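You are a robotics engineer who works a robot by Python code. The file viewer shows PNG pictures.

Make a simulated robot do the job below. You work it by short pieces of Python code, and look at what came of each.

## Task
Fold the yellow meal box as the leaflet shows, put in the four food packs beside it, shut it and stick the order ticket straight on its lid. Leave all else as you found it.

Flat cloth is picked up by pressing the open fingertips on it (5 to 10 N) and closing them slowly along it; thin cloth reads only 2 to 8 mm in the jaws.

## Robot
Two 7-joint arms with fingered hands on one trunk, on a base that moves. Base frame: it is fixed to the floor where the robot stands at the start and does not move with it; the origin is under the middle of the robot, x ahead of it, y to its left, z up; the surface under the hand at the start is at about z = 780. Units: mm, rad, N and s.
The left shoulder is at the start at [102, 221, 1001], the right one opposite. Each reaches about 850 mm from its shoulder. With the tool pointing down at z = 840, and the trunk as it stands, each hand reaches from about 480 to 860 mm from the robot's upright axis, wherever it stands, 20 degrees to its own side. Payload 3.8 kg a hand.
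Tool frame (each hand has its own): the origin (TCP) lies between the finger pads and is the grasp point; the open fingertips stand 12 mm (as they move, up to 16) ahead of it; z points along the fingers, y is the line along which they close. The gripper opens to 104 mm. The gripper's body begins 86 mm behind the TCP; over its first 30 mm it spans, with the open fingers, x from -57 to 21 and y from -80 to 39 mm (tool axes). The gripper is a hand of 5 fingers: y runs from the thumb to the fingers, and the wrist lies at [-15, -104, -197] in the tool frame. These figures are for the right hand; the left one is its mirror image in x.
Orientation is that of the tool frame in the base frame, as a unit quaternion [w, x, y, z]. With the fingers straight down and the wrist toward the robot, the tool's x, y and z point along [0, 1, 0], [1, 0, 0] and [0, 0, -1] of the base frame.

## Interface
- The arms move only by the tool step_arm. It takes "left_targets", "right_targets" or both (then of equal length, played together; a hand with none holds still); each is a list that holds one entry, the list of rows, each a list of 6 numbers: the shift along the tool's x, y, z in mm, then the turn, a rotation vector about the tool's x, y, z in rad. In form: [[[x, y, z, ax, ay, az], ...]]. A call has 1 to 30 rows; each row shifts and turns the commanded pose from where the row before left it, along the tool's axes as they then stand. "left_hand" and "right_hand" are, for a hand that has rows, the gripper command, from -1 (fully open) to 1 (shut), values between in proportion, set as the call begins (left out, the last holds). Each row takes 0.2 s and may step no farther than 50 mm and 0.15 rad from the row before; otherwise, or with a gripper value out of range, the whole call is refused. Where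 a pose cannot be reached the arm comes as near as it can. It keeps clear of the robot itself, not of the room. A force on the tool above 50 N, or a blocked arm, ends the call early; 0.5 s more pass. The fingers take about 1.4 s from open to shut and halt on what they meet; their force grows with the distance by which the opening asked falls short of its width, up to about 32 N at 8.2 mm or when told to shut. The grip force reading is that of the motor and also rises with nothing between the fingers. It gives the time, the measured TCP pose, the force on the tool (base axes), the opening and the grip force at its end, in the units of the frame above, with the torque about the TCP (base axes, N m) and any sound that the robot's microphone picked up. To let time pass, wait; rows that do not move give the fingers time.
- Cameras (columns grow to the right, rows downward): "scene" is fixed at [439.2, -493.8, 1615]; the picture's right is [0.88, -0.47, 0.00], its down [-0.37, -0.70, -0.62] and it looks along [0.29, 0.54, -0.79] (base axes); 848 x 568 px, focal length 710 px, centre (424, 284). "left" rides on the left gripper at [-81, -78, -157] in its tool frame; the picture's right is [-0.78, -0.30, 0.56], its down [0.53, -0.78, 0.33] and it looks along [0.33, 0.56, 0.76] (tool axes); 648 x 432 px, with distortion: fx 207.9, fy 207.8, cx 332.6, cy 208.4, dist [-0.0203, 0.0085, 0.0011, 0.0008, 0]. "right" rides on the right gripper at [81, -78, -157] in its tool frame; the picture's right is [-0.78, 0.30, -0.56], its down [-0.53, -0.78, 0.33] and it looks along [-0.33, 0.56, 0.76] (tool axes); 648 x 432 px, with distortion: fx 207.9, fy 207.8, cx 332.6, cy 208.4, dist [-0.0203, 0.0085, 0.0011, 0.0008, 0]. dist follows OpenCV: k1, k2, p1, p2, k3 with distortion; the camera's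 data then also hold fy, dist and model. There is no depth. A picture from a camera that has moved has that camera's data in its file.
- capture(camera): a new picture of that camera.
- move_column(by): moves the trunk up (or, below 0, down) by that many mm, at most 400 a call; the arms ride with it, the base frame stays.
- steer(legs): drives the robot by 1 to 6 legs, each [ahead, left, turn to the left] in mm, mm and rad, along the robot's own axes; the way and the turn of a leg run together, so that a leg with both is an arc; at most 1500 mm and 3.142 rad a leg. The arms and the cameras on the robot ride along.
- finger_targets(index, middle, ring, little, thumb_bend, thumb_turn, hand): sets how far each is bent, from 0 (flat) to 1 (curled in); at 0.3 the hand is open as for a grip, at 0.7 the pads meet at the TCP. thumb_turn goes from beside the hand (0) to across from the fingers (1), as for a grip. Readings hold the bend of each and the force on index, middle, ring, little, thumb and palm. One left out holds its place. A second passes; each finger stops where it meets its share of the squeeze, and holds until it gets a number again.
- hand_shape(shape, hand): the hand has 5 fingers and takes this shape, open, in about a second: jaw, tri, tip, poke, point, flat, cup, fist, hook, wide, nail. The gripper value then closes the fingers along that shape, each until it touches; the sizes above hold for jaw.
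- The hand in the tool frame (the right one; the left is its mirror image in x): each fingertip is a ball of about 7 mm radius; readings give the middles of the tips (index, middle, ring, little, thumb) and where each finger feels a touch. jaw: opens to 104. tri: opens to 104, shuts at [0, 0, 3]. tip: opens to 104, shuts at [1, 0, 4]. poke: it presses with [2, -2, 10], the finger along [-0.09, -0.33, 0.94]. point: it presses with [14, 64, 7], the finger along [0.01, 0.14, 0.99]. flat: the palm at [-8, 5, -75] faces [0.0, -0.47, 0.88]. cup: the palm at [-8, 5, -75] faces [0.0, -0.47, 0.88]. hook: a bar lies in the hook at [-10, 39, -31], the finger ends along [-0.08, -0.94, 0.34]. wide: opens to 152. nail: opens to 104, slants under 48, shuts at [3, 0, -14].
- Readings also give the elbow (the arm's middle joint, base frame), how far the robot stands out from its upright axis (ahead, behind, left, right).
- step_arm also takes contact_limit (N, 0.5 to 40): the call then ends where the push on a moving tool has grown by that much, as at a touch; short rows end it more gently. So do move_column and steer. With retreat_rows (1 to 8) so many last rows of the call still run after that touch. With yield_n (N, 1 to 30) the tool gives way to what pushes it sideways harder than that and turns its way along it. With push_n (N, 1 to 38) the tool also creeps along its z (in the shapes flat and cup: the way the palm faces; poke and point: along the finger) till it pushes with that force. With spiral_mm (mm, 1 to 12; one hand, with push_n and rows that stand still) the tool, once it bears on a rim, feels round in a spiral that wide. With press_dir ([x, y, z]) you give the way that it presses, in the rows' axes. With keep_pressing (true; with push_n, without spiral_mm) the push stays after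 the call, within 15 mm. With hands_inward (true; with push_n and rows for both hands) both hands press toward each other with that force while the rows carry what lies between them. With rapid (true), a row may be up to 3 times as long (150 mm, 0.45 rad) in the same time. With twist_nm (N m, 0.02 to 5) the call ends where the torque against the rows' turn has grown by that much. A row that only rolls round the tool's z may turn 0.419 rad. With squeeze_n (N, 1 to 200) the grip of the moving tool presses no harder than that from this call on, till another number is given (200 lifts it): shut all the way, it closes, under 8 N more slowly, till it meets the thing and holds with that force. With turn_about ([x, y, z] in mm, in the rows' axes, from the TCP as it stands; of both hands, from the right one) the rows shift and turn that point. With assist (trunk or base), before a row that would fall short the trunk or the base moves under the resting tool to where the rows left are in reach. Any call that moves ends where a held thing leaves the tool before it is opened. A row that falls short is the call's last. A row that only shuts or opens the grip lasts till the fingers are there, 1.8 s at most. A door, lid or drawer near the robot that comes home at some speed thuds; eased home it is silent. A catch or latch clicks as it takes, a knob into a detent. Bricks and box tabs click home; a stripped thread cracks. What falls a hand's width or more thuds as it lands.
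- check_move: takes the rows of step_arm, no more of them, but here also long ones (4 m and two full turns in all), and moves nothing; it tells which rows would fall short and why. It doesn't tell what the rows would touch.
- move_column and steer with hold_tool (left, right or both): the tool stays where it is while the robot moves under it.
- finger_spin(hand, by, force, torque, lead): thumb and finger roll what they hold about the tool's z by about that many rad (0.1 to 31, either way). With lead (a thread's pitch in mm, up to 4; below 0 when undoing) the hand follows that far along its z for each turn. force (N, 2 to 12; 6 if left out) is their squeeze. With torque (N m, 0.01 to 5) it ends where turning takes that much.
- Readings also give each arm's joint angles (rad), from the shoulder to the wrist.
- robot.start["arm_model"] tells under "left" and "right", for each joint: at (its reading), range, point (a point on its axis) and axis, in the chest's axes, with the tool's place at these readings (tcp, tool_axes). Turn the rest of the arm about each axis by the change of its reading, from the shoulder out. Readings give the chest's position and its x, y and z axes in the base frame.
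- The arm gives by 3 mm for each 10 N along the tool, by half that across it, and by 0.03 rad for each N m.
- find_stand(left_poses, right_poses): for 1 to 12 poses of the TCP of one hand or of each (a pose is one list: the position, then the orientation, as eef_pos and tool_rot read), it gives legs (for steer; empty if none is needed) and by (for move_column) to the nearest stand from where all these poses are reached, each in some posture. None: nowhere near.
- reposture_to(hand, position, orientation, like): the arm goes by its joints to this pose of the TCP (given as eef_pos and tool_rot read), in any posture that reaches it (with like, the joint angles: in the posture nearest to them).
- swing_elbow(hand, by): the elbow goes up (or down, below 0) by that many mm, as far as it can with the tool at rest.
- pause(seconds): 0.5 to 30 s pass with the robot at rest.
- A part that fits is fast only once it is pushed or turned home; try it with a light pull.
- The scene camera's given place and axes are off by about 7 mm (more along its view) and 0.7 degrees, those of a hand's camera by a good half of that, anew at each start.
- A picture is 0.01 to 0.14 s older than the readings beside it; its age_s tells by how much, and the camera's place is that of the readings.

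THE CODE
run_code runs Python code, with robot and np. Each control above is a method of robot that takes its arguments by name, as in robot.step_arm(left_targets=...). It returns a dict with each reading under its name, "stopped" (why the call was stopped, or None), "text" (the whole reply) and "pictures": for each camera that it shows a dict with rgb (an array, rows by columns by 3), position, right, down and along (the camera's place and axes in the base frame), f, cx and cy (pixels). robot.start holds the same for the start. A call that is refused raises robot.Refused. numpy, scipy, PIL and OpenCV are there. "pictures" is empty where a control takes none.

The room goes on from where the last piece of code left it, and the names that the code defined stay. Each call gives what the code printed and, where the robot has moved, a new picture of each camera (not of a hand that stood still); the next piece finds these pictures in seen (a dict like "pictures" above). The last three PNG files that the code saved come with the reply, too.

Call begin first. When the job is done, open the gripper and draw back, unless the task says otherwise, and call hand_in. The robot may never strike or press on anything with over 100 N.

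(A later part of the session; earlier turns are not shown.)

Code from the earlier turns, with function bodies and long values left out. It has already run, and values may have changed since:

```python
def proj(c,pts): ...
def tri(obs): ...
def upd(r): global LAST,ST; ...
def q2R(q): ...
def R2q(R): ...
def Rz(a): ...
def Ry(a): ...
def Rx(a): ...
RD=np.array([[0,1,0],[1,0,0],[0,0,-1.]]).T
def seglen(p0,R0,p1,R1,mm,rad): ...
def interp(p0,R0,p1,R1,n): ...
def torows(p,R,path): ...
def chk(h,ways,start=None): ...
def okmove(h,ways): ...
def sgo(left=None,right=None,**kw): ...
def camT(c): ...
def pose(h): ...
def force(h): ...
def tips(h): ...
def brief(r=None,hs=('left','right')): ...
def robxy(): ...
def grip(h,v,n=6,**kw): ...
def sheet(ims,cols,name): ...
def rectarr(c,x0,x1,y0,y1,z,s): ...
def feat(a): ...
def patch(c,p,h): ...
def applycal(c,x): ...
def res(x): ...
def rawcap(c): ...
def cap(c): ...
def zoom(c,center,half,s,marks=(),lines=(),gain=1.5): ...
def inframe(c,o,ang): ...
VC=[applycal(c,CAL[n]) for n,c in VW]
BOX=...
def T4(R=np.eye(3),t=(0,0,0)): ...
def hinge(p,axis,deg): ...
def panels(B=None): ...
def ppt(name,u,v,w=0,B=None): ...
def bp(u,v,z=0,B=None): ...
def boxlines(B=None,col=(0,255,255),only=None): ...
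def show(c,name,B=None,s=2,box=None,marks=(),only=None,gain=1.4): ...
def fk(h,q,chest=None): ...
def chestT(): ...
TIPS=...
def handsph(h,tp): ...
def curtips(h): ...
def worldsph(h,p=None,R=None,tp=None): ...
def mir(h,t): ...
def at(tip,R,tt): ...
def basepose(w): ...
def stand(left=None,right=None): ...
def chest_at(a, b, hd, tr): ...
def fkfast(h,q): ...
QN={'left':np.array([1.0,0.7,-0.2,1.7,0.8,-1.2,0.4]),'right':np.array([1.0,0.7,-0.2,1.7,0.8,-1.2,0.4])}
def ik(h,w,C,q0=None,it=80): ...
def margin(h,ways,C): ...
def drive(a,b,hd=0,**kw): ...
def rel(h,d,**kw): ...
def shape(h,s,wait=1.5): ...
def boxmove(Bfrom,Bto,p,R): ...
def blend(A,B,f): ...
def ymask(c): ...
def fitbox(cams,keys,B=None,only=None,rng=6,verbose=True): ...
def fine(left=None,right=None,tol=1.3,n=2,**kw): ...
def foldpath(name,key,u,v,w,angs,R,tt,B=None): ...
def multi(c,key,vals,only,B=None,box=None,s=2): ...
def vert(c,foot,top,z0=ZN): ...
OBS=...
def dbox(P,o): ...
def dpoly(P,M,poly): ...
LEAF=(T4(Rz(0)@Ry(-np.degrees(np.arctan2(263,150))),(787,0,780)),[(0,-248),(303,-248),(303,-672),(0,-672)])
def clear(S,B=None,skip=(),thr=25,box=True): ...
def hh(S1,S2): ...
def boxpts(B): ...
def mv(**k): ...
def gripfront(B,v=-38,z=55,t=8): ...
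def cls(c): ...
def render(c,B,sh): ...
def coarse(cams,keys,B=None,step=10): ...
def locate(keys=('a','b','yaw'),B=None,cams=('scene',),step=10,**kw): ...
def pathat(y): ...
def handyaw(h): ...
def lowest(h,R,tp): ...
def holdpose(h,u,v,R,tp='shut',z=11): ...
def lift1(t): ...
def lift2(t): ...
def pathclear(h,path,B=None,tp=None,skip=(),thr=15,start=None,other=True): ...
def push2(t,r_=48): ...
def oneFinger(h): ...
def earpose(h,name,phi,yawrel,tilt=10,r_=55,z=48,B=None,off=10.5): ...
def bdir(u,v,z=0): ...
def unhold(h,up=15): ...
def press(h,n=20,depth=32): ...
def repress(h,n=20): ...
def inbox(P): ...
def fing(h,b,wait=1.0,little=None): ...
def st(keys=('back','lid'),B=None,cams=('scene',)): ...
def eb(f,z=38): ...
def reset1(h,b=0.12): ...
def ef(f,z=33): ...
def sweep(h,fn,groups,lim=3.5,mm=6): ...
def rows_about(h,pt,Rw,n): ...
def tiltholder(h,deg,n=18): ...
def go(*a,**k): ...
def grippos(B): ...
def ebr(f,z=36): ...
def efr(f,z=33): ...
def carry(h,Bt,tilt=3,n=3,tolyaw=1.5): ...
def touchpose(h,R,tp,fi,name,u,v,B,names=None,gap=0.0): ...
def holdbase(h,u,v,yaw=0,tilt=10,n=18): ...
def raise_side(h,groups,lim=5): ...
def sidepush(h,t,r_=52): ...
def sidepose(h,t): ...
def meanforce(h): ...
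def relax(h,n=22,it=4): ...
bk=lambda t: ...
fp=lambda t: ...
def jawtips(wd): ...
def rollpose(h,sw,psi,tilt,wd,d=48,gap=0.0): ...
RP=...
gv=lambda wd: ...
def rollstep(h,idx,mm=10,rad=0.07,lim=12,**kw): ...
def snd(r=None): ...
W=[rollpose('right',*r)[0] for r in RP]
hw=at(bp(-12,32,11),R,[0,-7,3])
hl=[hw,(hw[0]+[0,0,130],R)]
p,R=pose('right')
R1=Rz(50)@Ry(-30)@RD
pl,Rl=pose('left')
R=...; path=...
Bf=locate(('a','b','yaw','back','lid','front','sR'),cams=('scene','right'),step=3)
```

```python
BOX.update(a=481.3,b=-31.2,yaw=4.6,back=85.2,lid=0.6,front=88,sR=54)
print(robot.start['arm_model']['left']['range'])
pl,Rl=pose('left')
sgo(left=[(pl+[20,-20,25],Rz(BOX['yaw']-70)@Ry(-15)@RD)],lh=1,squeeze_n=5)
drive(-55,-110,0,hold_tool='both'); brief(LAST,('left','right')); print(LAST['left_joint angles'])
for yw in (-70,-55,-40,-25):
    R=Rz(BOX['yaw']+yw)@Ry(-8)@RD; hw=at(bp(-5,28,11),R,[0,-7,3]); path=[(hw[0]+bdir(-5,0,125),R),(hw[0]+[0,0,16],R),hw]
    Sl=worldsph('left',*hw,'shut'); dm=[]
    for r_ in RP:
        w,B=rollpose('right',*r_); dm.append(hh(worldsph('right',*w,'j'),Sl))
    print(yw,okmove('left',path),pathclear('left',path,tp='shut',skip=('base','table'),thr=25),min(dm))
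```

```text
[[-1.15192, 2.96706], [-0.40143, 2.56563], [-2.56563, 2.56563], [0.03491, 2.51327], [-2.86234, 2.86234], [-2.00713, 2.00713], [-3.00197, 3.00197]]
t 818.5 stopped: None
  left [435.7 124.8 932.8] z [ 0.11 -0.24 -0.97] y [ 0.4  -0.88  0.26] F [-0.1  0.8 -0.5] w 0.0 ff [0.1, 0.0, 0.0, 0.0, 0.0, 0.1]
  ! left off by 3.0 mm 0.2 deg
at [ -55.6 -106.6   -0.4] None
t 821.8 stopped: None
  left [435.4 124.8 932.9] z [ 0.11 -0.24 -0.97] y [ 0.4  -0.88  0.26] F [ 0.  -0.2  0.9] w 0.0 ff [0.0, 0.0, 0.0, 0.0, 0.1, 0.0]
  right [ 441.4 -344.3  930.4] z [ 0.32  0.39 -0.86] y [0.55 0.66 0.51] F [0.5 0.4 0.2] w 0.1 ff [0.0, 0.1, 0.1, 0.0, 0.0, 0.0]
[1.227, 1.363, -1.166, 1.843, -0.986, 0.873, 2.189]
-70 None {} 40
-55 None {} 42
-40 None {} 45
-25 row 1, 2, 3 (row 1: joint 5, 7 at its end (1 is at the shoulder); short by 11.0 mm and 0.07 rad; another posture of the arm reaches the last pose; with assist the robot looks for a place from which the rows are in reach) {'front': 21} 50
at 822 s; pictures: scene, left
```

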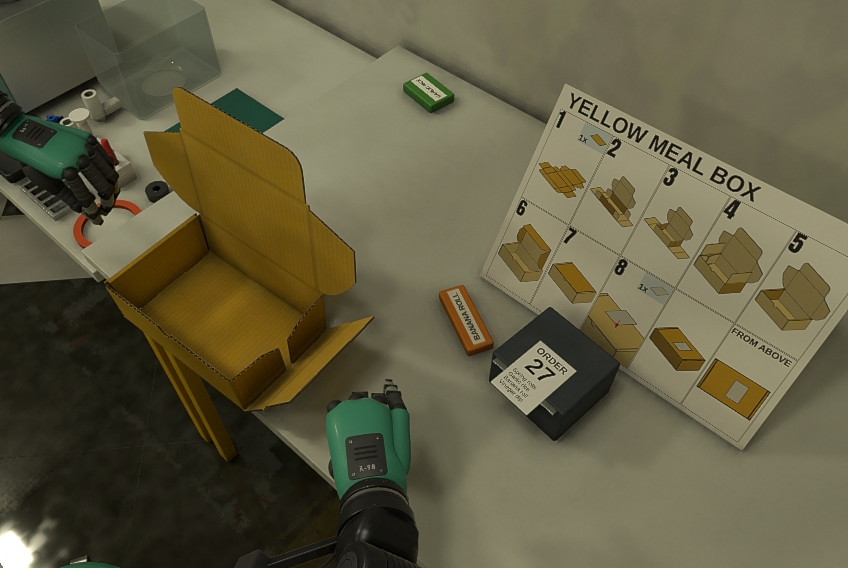

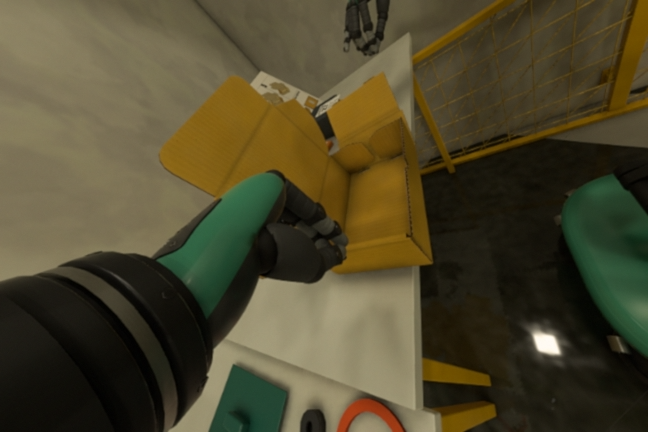

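```python
holdbase('left',-5,36,yaw=-58,tilt=8,n=20); relax('left',22)
w0=rollpose('right',*RP[0],gap=18)[0]
path=[(w0[0]+bdir(-10,-35,30),w0[1]),w0]
TIPS['j']=jawtips(60)
print(pathclear('right',path,tp='j',thr=30)); print(okmove('right',path+[rollpose('right',*r_)[0] for r_ in RP]))
sgo(right=path,rh=gv(60),mm=25,squeeze_n=25); fine(right=w0); upd(robot.pause(seconds=1))
print(np.round(curtips('right'),1)); brief(LAST,('left','right'))
BOX.update(locate(('a','b','yaw','sR'),cams=('scene',),step=3))
```

```text
holdpath {}
t 828.8 stopped: None
  left [475.5  -2.1 793.8] z [ 0.09 -0.11 -0.99] y [ 0.6  -0.79  0.14] F [-4.   5.6 19.9] w 0.0 ff [0.1, 0.0, 0.0, 0.0, 23.8, 0.1]
hold left [ 0.1 -0.9 21.5]
{'iR': 21, 'table': 28}
None
t 838.0 stopped: None
  right [ 487.1 -296.2  849.7] z [-0.07  0.82 -0.57] y [-0.05  0.57  0.82] F [ 0.5 -0.6 -0.1] w 59.6 ff [0.0, 0.1, 0.1, 0.1, 0.0, 0.0]
[[  6.3  37.1   4.2]
 [-11.1  36.5   4.1]
 [-27.5  38.3  -0.3]
 [-43.3  40.  -12.2]
 [ -0.6 -38.4   2. ]]
t 839.8 stopped: None
  left [4.741e+02 7.000e-01 7.936e+02] z [ 0.1  -0.12 -0.99] y [ 0.59 -0.79  0.16] F [ 0.1  0.1 22.1] w 0.0 ff [9.6, 3.6, 0.0, 0.1, 19.3, 0.1]
  right [ 487.5 -296.3  846.2] z [-0.07  0.81 -0.58] y [-0.05  0.58  0.82] F [-1.1  0.2 -0.8] w 59.6 ff [0.0, 0.0, 0.0, 0.0, 0.0, 0.1]
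{'a': 481.0, 'b': -32.5, 'yaw': 4.7, 'sR': 53.7} n 131 med 0.51
at 840 s; pictures: scene, right, left
```

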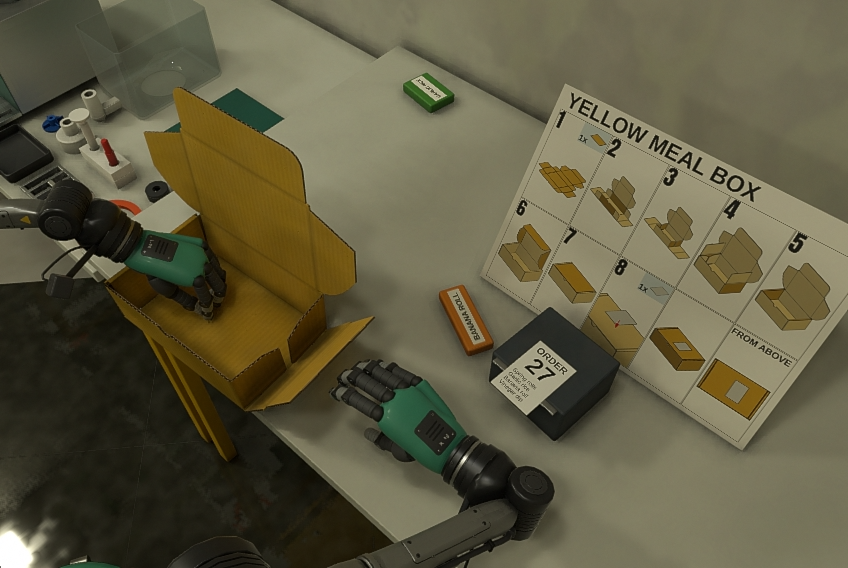

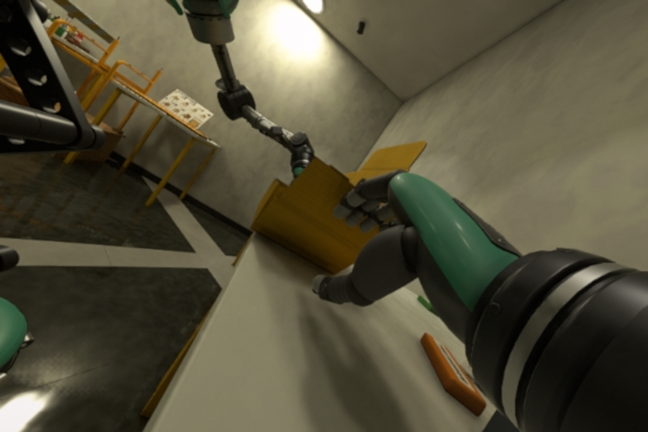

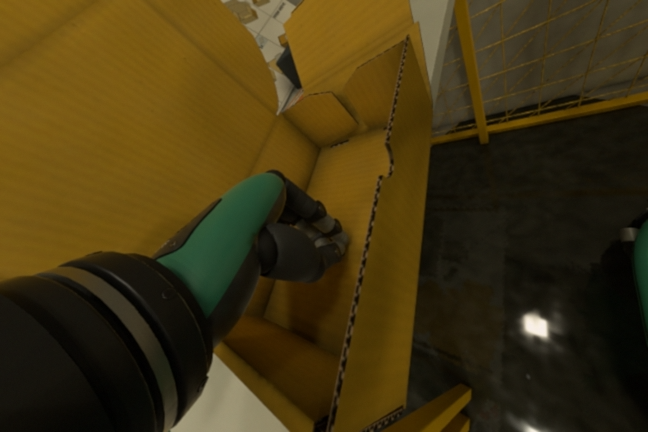

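```python
BOX['b']=-31.7
rollstep('right',[0,1,2,3])
rollstep('right',[4])
rollstep('right',[5,6],mm=6,rad=0.06)
rollstep('right',[7],mm=6,rad=0.06)
B=rollpose('right',*RP[7])[1]
show(cap('scene'),'a.png',B,s=4,box=(130,220,420,440),only=['sR','tR','iR','base','back','front'])
show(cap('left'),'b.png',B,s=4,box=(220,0,480,220),only=['sR','tR','iR','base'])
```

```text
t 846.2 stopped: None
  right [ 480.4 -175.9  894.6] z [-0.06  0.71 -0.7 ] y [-0.06  0.7   0.71] F [-0.8 -1.7 -0.2] w 60.1 ff [1.6, 0.1, 0.0, 0.0, 0.0, 0.1]
  ! right off by 3.4 mm 0.6 deg
  holder [ 0.2 -0.7 21.7] []
t 847.5 stopped: None
  right [ 478.1 -159.1  884.3] z [-0.06  0.67 -0.74] y [-0.06  0.74  0.67] F [ 1.4 -2.3  1.6] w 60.1 ff [1.0, 1.6, 0.0, 0.1, 0.0, 0.0]
  holder [-1.2  1.2 22.1] []
t 849.4 stopped: None
  right [ 475.  -144.1  864. ] z [-0.03  0.46 -0.89] y [-0.08  0.88  0.46] F [ 0.3 -0.2  1.9] w 57.4 ff [0.0, 2.1, 0.0, 0.0, 0.0, 0.0]
  ! right off by 4.0 mm 0.5 deg
  holder [ 0.1 -0.1 21.5] []
t 850.6 stopped: None
  right [ 476.  -139.3  851.6] z [-0.02  0.28 -0.96] y [-0.08  0.96  0.28] F [-0.4 -0.1  2.4] w 54.6 ff [0.0, 1.8, 0.0, 0.1, 0.1, 0.0]
  holder [-0.4 -0.4 21.6] []
at 851 s; pictures: scene, right, a.png, b.png
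```

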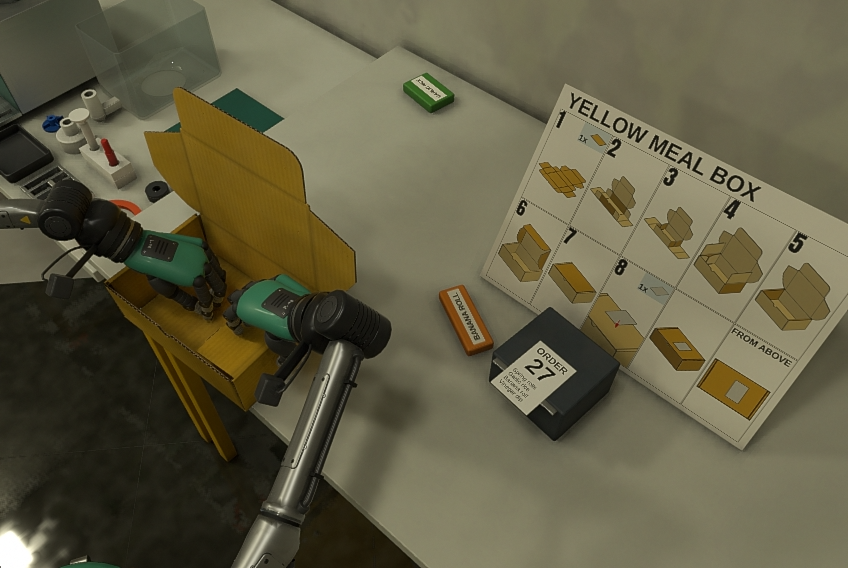

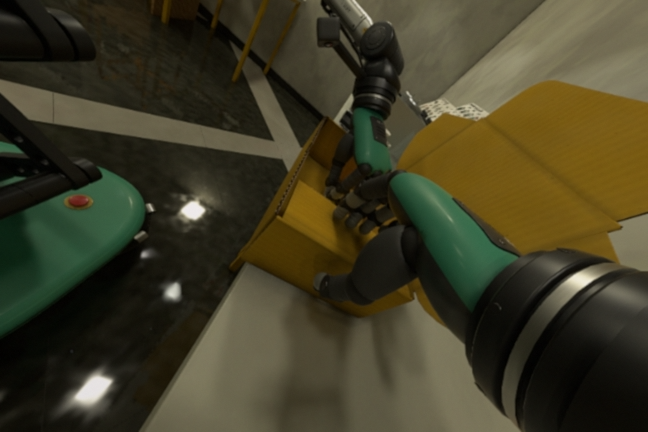

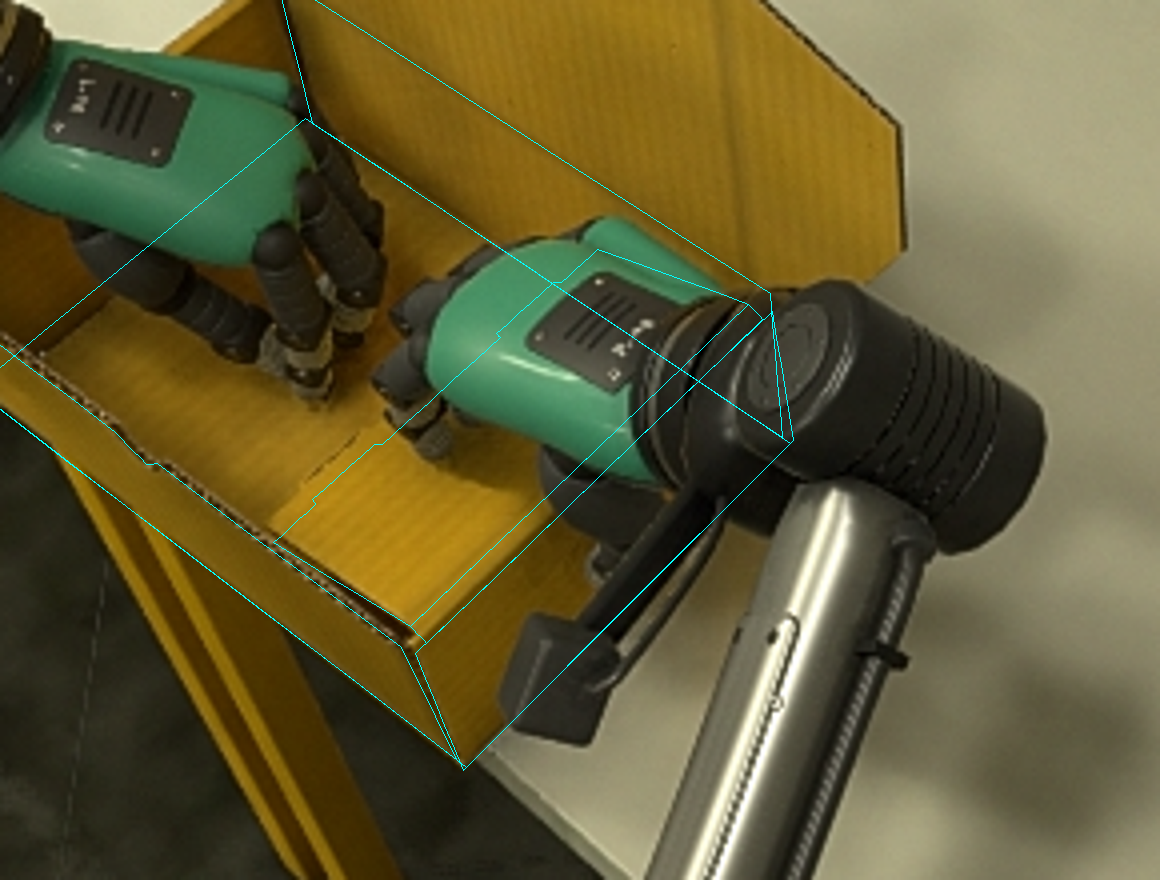

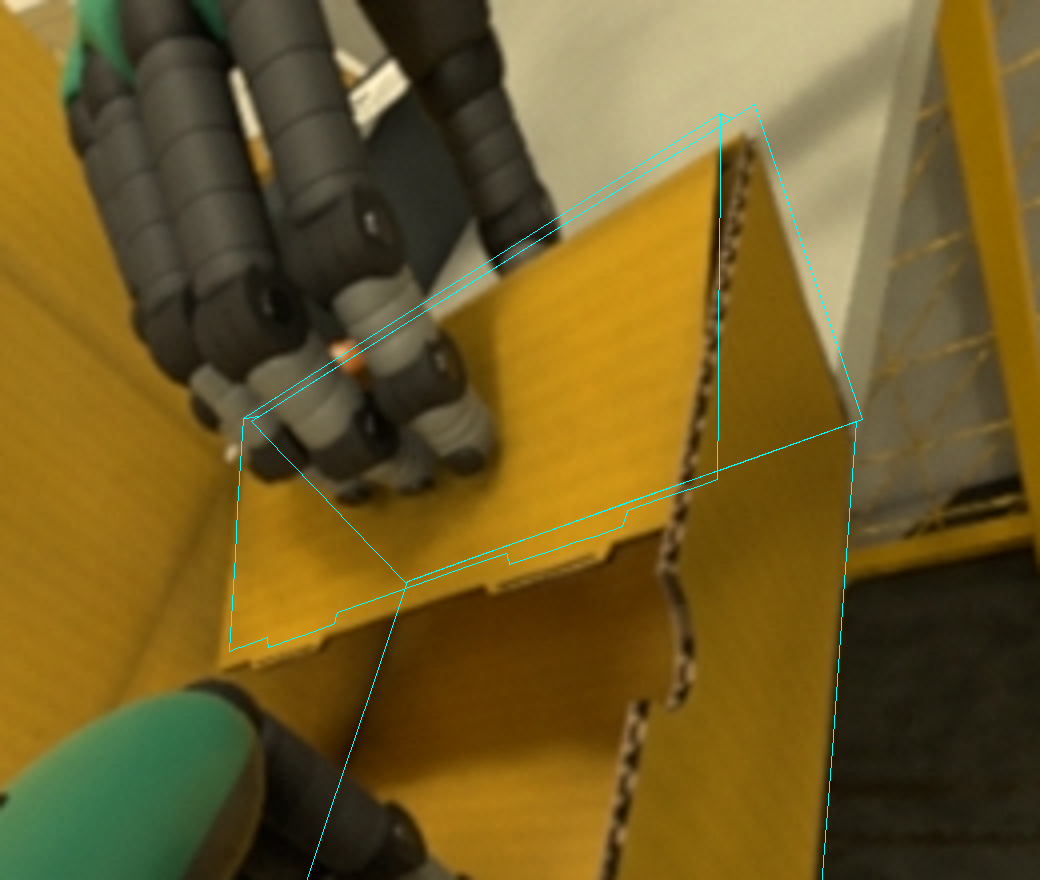

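```python
rollstep('right',[8],mm=4,rad=0.05)
rollstep('right',[9],mm=3,rad=0.05)
p,R=pose('right'); w=rollpose('right',*RP[10])[0]
r=go(right=(np.r_[w[0][:2],p[2]-1],w[1]),rh=gv(22),mm=1.5,squeeze_n=32); print(snd())
p,R=pose('right'); w=rollpose('right',*RP[11])[0]
r=go(right=(np.r_[w[0][:2],p[2]+2],w[1]),rh=1,mm=1.2,squeeze_n=32); print(snd())
r=grip('right',1,5); brief(r,('left','right'))
show(cap('left'),'b.png',False,s=4,box=(220,0,480,220))
```

```text
t 851.9 stopped: None
  right [ 471.8 -140.8  841.9] z [-0.01  0.1  -0.99] y [-0.08  0.99  0.1 ] F [0.3 2.9 1.6] w 45.8 ff [0.2, 2.6, 0.0, 0.0, 0.0, 0.0]
  ! right off by 3.3 mm 0.4 deg
  holder [-0.8 -0.9 22. ] []
t 853.4 stopped: None
  right [ 475.9 -142.4  828.5] z [-0.01  0.04 -1.  ] y [-0.08  1.    0.04] F [-0.5 -2.4  5. ] w 33.4 ff [2.6, 0.3, 0.3, 0.1, 4.3, 0.1]
  holder [ 0.1 -0.9 21.4] []
t 854.7 stopped: None
  right [ 476.4 -148.9  827.3] z [ 0.   -0.01 -1.  ] y [-0.08  1.   -0.01] F [-1.2 -2.6  1.9] w 21.5 ff [6.2, 2.8, 0.0, 0.0, 11.5, 0.0]
[]
t 856.0 stopped: None
  right [ 475.6 -150.   828.2] z [ 0.  0. -1.] y [-0.09  1.    0.  ] F [0.9 2.6 0.4] w 14.8 ff [14.9, 7.3, 1.4, 0.0, 22.6, 0.1]
[]
t 857.2 stopped: None
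  left [474.1   0.8 793.6] z [ 0.1  -0.12 -0.99] y [ 0.59 -0.79  0.16] F [-1.4 -0.6 23. ] w 0.0 ff [10.4, 3.8, 0.0, 0.1, 19.2, 0.1]
  right [ 476.  -150.2  828.4] z [ 0.    0.01 -1.  ] y [-0.08  1.    0.01] F [ 3.6  2.5 -0.4] w 13.7 ff [16.5, 9.0, 1.7, 0.0, 26.1, 0.0]
at 857 s; pictures: scene, right, b.png
```

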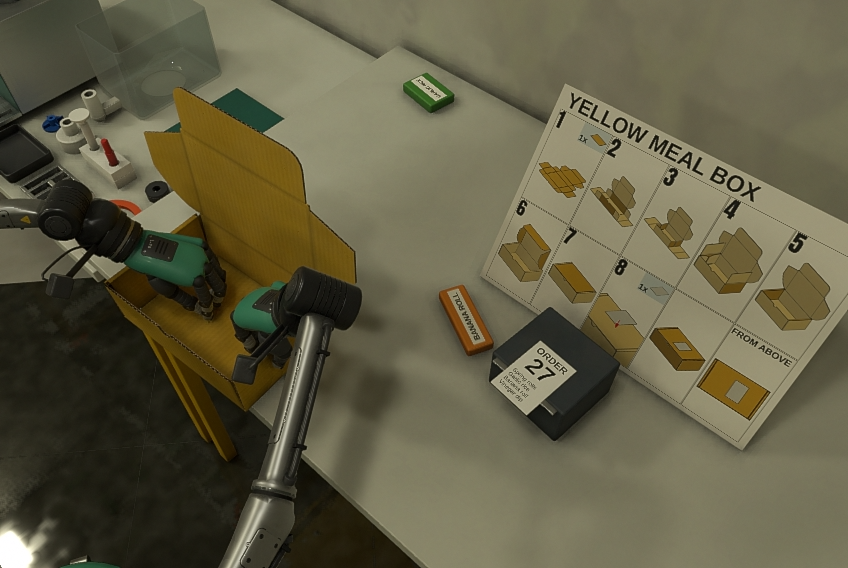

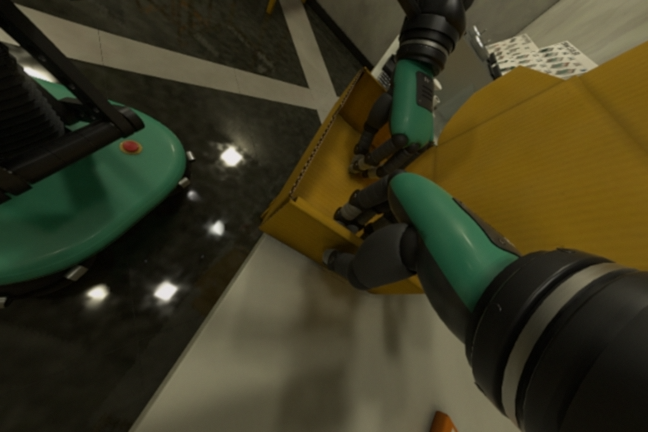

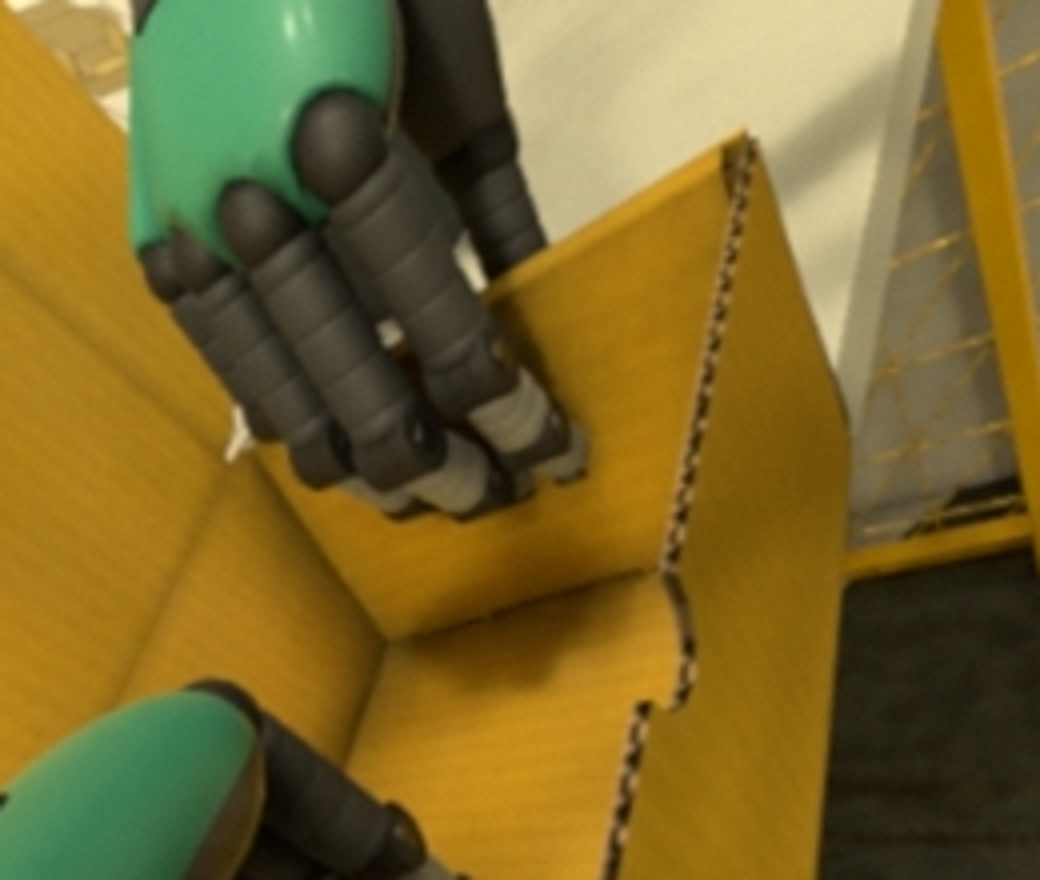

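```python
for i in range(3):
    p,R=pose('right'); F=force('right'); d=R.T@np.array([F[0]*0.3,F[1]*0.2,2.5])
    r=upd(robot.step_arm(right_targets=[[list(map(float,d/2))+[0,0,0]]*2+[[0]*6]*4],right_hand=1,squeeze_n=32)); brief(r,('right',)); print(snd(), np.round(force('left'),1))
    if force('right')[2]<-4 or snd() or r['right_width']<9.5: break
show(cap('left'),'a.png',False,s=4,box=(220,0,480,220))
if r['right_width']<10:
    for i in range(5):
        r=upd(robot.step_arm(right_targets=[[[0,0,2,0,0,0]]*2+[[0]*6]*2])); brief(r,('right',)); 
        if force('right')[2]>6 or snd(): break
    r=grip('right',gv(14),6); brief(r,('right',))
    r=grip('right',gv(24),6); brief(r,('right',))
show(cap('left'),'b.png',False,s=4,box=(220,0,480,220))
```

```text
t 858.9 stopped: None
  right [ 476.9 -152.8  827.8] z [ 0. -0. -1.] y [-0.08  1.   -0.  ] F [-1.2 -3.5 -1.3] w 10.8 ff [14.5, 6.7, 0.2, 0.3, 24.3, 0.1]
[] [ 0.   0.6 21.9]
t 860.2 stopped: None
  right [ 476.6 -152.1  829.7] z [ 0. -0. -1.] y [-0.09  1.   -0.  ] F [ 0.6 -2.9 -3. ] w 7.8 ff [12.2, 6.3, 1.7, 1.2, 23.6, 0.1]
[] [-2.6  1.6 22.6]
t 861.1 stopped: None
  right [ 477.  -151.9  829.2] z [ 0. -0. -1.] y [-0.09  1.   -0.  ] F [-1.6 -3.  -0.1] w 7.8 ff [12.5, 5.9, 2.0, 1.2, 25.2, 0.0]
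t 862.0 stopped: None
  right [ 476.3 -150.7  828.4] z [ 0.01  0.   -1.  ] y [-0.09  1.    0.  ] F [-3.  -4.9  3.9] w 7.9 ff [13.1, 6.3, 2.0, 1.1, 27.1, 0.0]
t 863.3 stopped: None
  right [ 478.3 -151.9  828.2] z [ 0.01  0.   -1.  ] y [-0.09  1.    0.  ] F [-1.7 -4.6  9.8] w 7.5 ff [10.2, 6.5, 3.3, 1.6, 26.9, 0.0]
t 866.0 stopped: None
  right [ 479.8 -152.8  828.7] z [ 0.02  0.   -1.  ] y [-0.09  1.    0.  ] F [-0.2  0.3 -0.4] w 12.1 ff [0.0, 0.0, 0.1, 0.0, 0.1, 0.0]
  > heard: click, click
t 867.9 stopped: None
  right [ 479.8 -152.8  828.7] z [ 0.02  0.   -1.  ] y [-0.09  1.    0.  ] F [-0.1  0.1 -0.2] w 20.9 ff [0.0, 0.1, 0.0, 0.1, 0.0, 0.0]
at 868 s; pictures: scene, right, a.png, b.png
```

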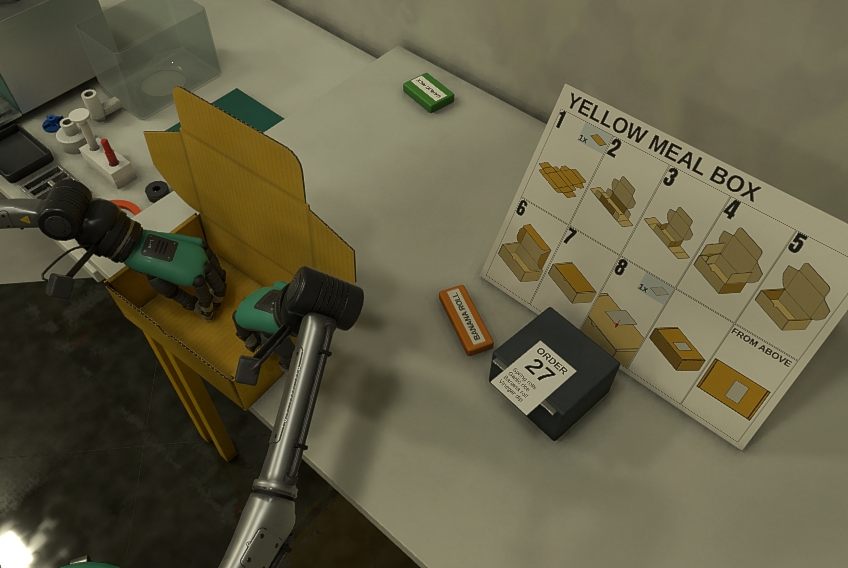

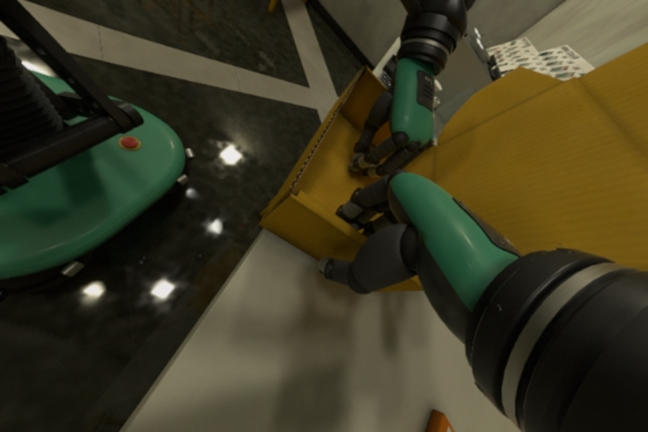

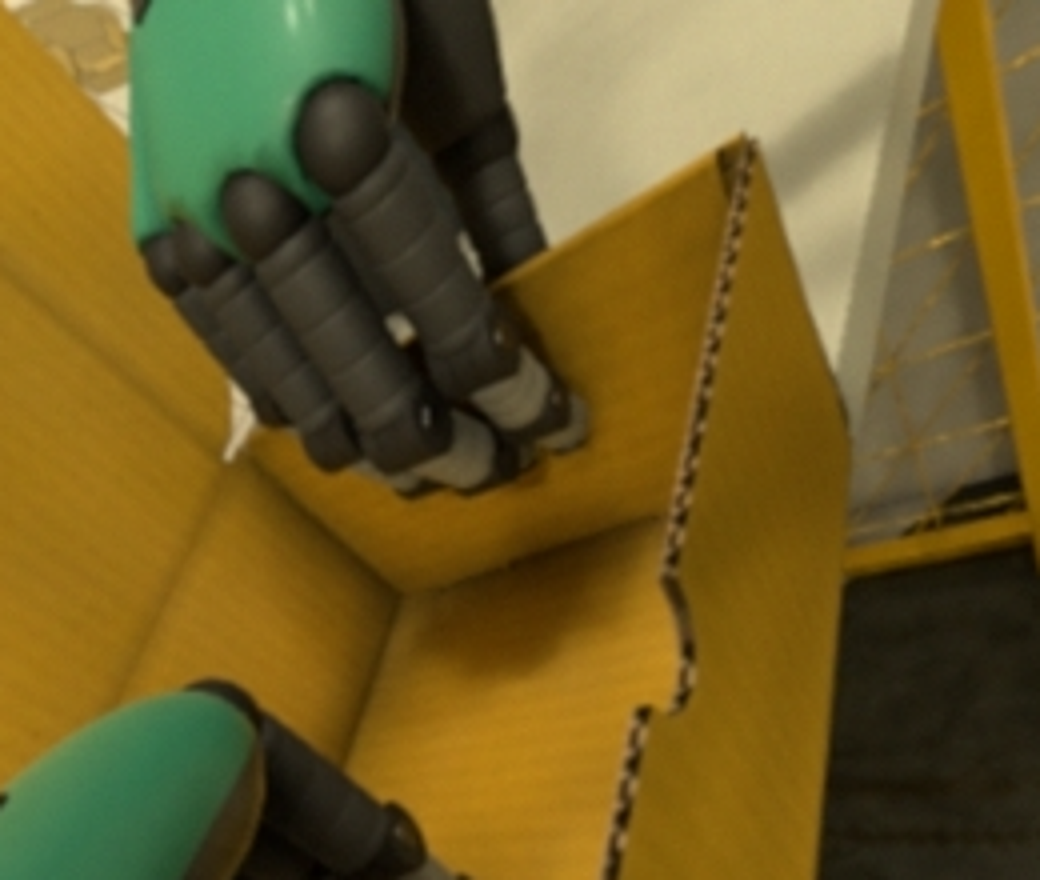

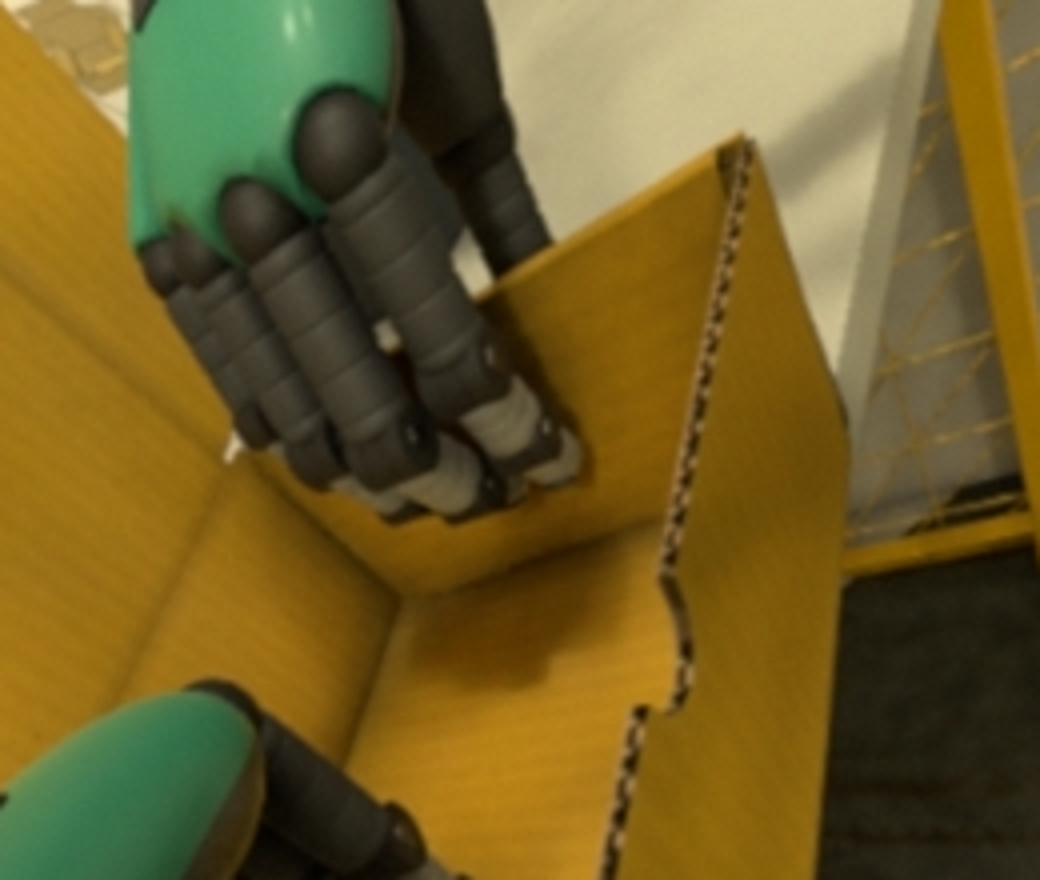

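```python
BOX.update(sR=90,tR=90,iR=90,eFR=90,eBR=90)
grip('right',gv(40),4)
p,R=pose('right'); sgo(right=[(p+[0,0,60],R),(p+bdir(-20,-90,100),R@Rx(20))],mm=20)
unhold('left',15)
p,R=pose('left'); path=[(p+bdir(-5,0,125),R),(p+bdir(-25,90,135),R)]
print(pathclear('left',path,skip=('base','table')))
sgo(left=path,mm=22)
Bf=locate(('a','b','yaw','back','lid','dL','dR'),cams=('scene',),step=3)
m=robot.start['arm_model']['right']; print(m)
print(OBS, LEAF)
```

```text
t 871.8 stopped: None
  right [ 467.8 -241.7  920.5] z [ 0.03 -0.34 -0.94] y [-0.08  0.94 -0.34] F [-0.3 -0.1  0.6] w 36.3 ff [0.1, 0.1, 0.0, 0.0, 0.0, 0.1]
  ! right off by 8.6 mm 0.9 deg
  ! left off by 16.2 mm 1.1 deg
{}
t 876.6 stopped: None
  left [441.6  87.3 946.6] z [ 0.1  -0.12 -0.99] y [ 0.59 -0.79  0.16] F [-0.  -0.9 -0.5] w 0.0 ff [0.0, 0.1, 0.1, 0.0, 0.0, 0.0]
{'a': 479.7, 'b': -30.6, 'yaw': 4.5, 'back': 83.2, 'lid': 2.7, 'dL': 12.3, 'dR': -0.3} n 124 med 0.26
{'at': [1.73905, 0.77458, -0.73845, 2.1478, 1.18613, -2.0101, 1.04912], 'range': [[-1.15192, 2.96706], [-0.40143, 2.56563], [-2.56563, 2.56563], [0.03491, 2.51327], [-2.86234, 2.86234], [-2.00713, 2.00713], [-3.00197, 3.00197]], 'point': [[39.6, -152.1, 0.2], [39.6, -221.1, 0.2], [101.3, -282.4, 10.7], [255.4, -411.1, 59.1], [267.9, -338.3, 139.3], [245.7, -163.3, 275.7], [291.3, -163.3, 244.9]], 'axis': [[0.0, -1.0, 0.0], [0.1678, 0.0, -0.9858], [0.7046, -0.6994, 0.1199], [-0.6228, -0.5286, 0.5768], [-0.0995, 0.7847, 0.6118], [0.4856, -0.4983, 0.7182], [0.8284, -0.0001, -0.5602]], 'slides': [False, False, False, False, False, False, False], 'tcp': [408.5, -148.3, 123.1], 'tool_axes': [[0.0001, 1.0, 0.0], [0.9459, -0.0001, 0.3244], [0.3244, 0.0, -0.9459]]}
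{'table': (422.0, 1140, -821, 240, 740, 780), 'ntable': (425, 1100, 245, 1400, 700, 745), 'tank': (680, 872, 476, 620, 745, 888), 'machine': (440, 900, 652, 1000, 745, 1150), 'pins': (555, 600, 385, 520, 745, 828), 'block': (548, 598, 357, 450, 745, 776), 'handle': (735, 800, 345, 375, 745, 760), 'printer': (655, 785, -512, -372, 780, 856), 'ticket': (615, 712, -462, -390, 848, 858), 'wall': (1150, 1300, -1500, 1500, 0, 2500), 'rwall': (-500, 1300, -1100, -835, 0, 2500), 'banana': (672, 756, -345, -226, 780, 806)} (array([[ 4.95427389e-01,  0.00000000e+00, -8.68649355e-01,
         7.87000000e+02],
       [ 0.00000000e+00,  1.00000000e+00,  0.00000000e+00,
         0.00000000e+00],
       [ 8.68649355e-01,  0.00000000e+00,  4.95427389e-01,
         7.80000000e+02],
       [ 0.00000000e+00,  0.00000000e+00,  0.00000000e+00,
         1.00000000e+00]]), [(0, -248), (303, -248), (303, -672), (0, -672)])
at 877 s; pictures: scene, right, left
```

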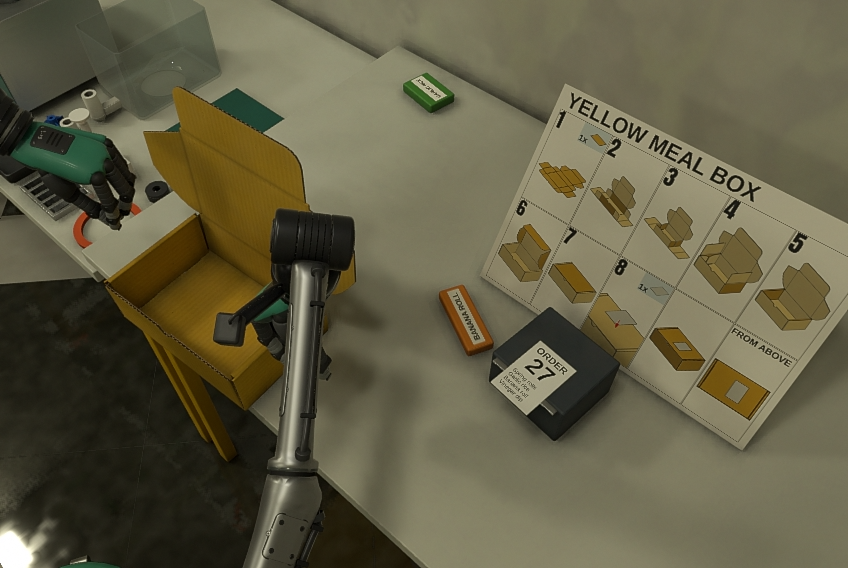

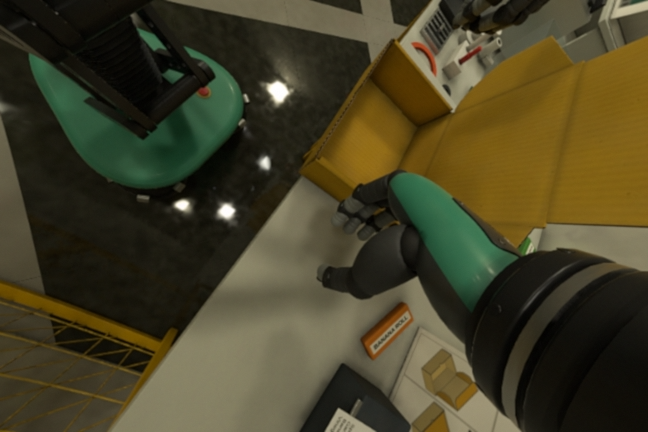

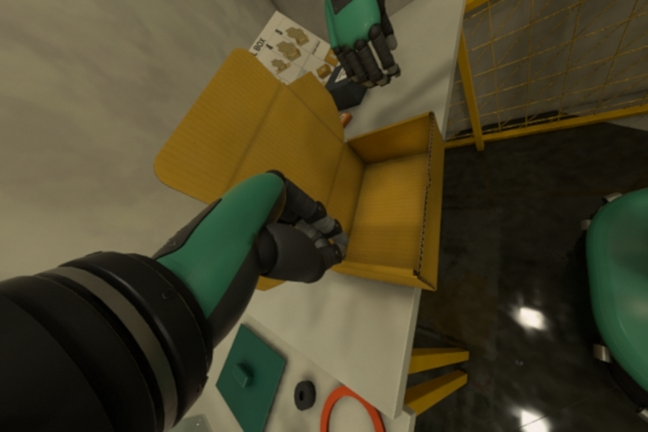

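```python
cands=[]
for k,v in list(globals().items()):
    vs=[(k,v)] if isinstance(v,dict) and 'rgb' in v else ([(f'{k}[{i}]',x) for i,x in enumerate(v) if isinstance(x,dict) and 'rgb' in x] if isinstance(v,(list,tuple)) else ([(f'{k}[{i!r}]',x) for i,x in v.items() if isinstance(x,dict) and 'rgb' in x] if isinstance(v,dict) else []))
    for n,c in vs:
        try: print(n,np.round(c['position']),np.round(proj(c,np.array([1075,-530,795.])))); cands.append((n,c))
        except Exception as e: print(n,'err',e)
print(QN)
```

```text
seen['scene'] [ 439. -494. 1615.] [932. 543.]
seen['right'] [ 460. -115. 1094.] [ 114. 1494.]
seen['left'] [ 254.  224. 1088.] [356.  29.]
S0['scene'] [ 238. -616. 1615.] [751. 262.]
S0['right'] [ 363. -208. 1154.] [353.  77.]
S0['left'] [ 506.   59. 1136.] [424. -33.]
c [ 244. -618. 1616.] [747. 257.]
V1 [ 678.   75. 1220.] [386. 151.]
V2 [ 364. -208. 1307.] [330. 108.]
sc [ 244. -618. 1616.] [747. 257.]
V3 [ 607.  204. 1221.] [551.  45.]
V4 [ 737.   70. 1149.] [476. 135.]
V5 [ 589.   52. 1139.] [708. -33.]
V6 [ 553. -149. 1172.] [363. 237.]
V7 [ 537.  104. 1110.] [545. -95.]
V8 [ 538.  -85. 1114.] [436. 231.]
scs[0] [ 238. -616. 1615.] [751. 262.]
scs[1] [ 238. -616. 1615.] [751. 262.]
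ref [ 238. -616. 1615.] [751. 262.]
raw [ 238. -616. 1615.] [751. 262.]
VC[0] [ 244. -618. 1616.] [747. 257.]
VC[1] [ 505.   60. 1137.] [425. -35.]
VC[2] [ 362. -199. 1156.] [354.  76.]
VC[3] [ 676.   76. 1221.] [386. 149.]
VC[4] [ 363. -199. 1309.] [331. 107.]
VC[5] [ 604.  205. 1221.] [551.  44.]
VC[6] [ 735.   72. 1150.] [476. 134.]
VC[7] [ 587.   52. 1140.] [707. -33.]
VC[8] [ 548. -141. 1172.] [363. 235.]
VC[9] [ 535.  104. 1111.] [546. -97.]
VC[10] [ 532.  -78. 1115.] [436. 230.]
VC[11] [ 244. -618. 1616.] [747. 257.]
sc0 [ 244. -618. 1616.] [747. 257.]
cs[0] [ 244. -618. 1616.] [747. 257.]
cs[1] [ 286.  -49. 1050.] [370. -28.]
cs[2] [ 191. -433. 1014.] [488. 277.]
VL1 [ 375.  220. 1072.] [ 699. -250.]
VL2 [ 521.  236. 1153.] [ 2817. -1811.]
VR1 [ 438.  -35. 1067.] [537. 441.]
VC_ [ 523.  236. 1152.] [ 3229. -2121.]
c1 [339. -53. 918.] [397.  70.]
s1 [ 244. -618. 1616.] [747. 257.]
c2 [339. -53. 918.] [397.  70.]
s2 [ 244. -618. 1616.] [747. 257.]
l1 [238. -62. 918.] [343.   3.]
cl [126. 176. 954.] [330.  21.]
cr [356.  25. 937.] [474. 186.]
cR [360.  18. 936.] [472. 184.]
cS [ 244. -618. 1616.] [747. 257.]
cL [372. 159. 981.] [168. 164.]
{'left': array([ 1. ,  0.7, -0.2,  1.7,  0.8, -1.2,  0.4]), 'right': array([ 1. ,  0.7, -0.2,  1.7,  0.8, -1.2,  0.4])}
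at 877 s; pictures: none, as the robot has not moved
```

```python
show(VC[3],'a.png',False,s=3,box=(200,0,648,300),gain=1.6)
show(VC[6],'b.png',False,s=3,box=(240,0,648,300),gain=1.6)
show(VC[8],'c.png',False,s=3,box=(140,50,560,350),gain=1.6)
```

```text
at 877 s; pictures: a.png, b.png, c.png
```

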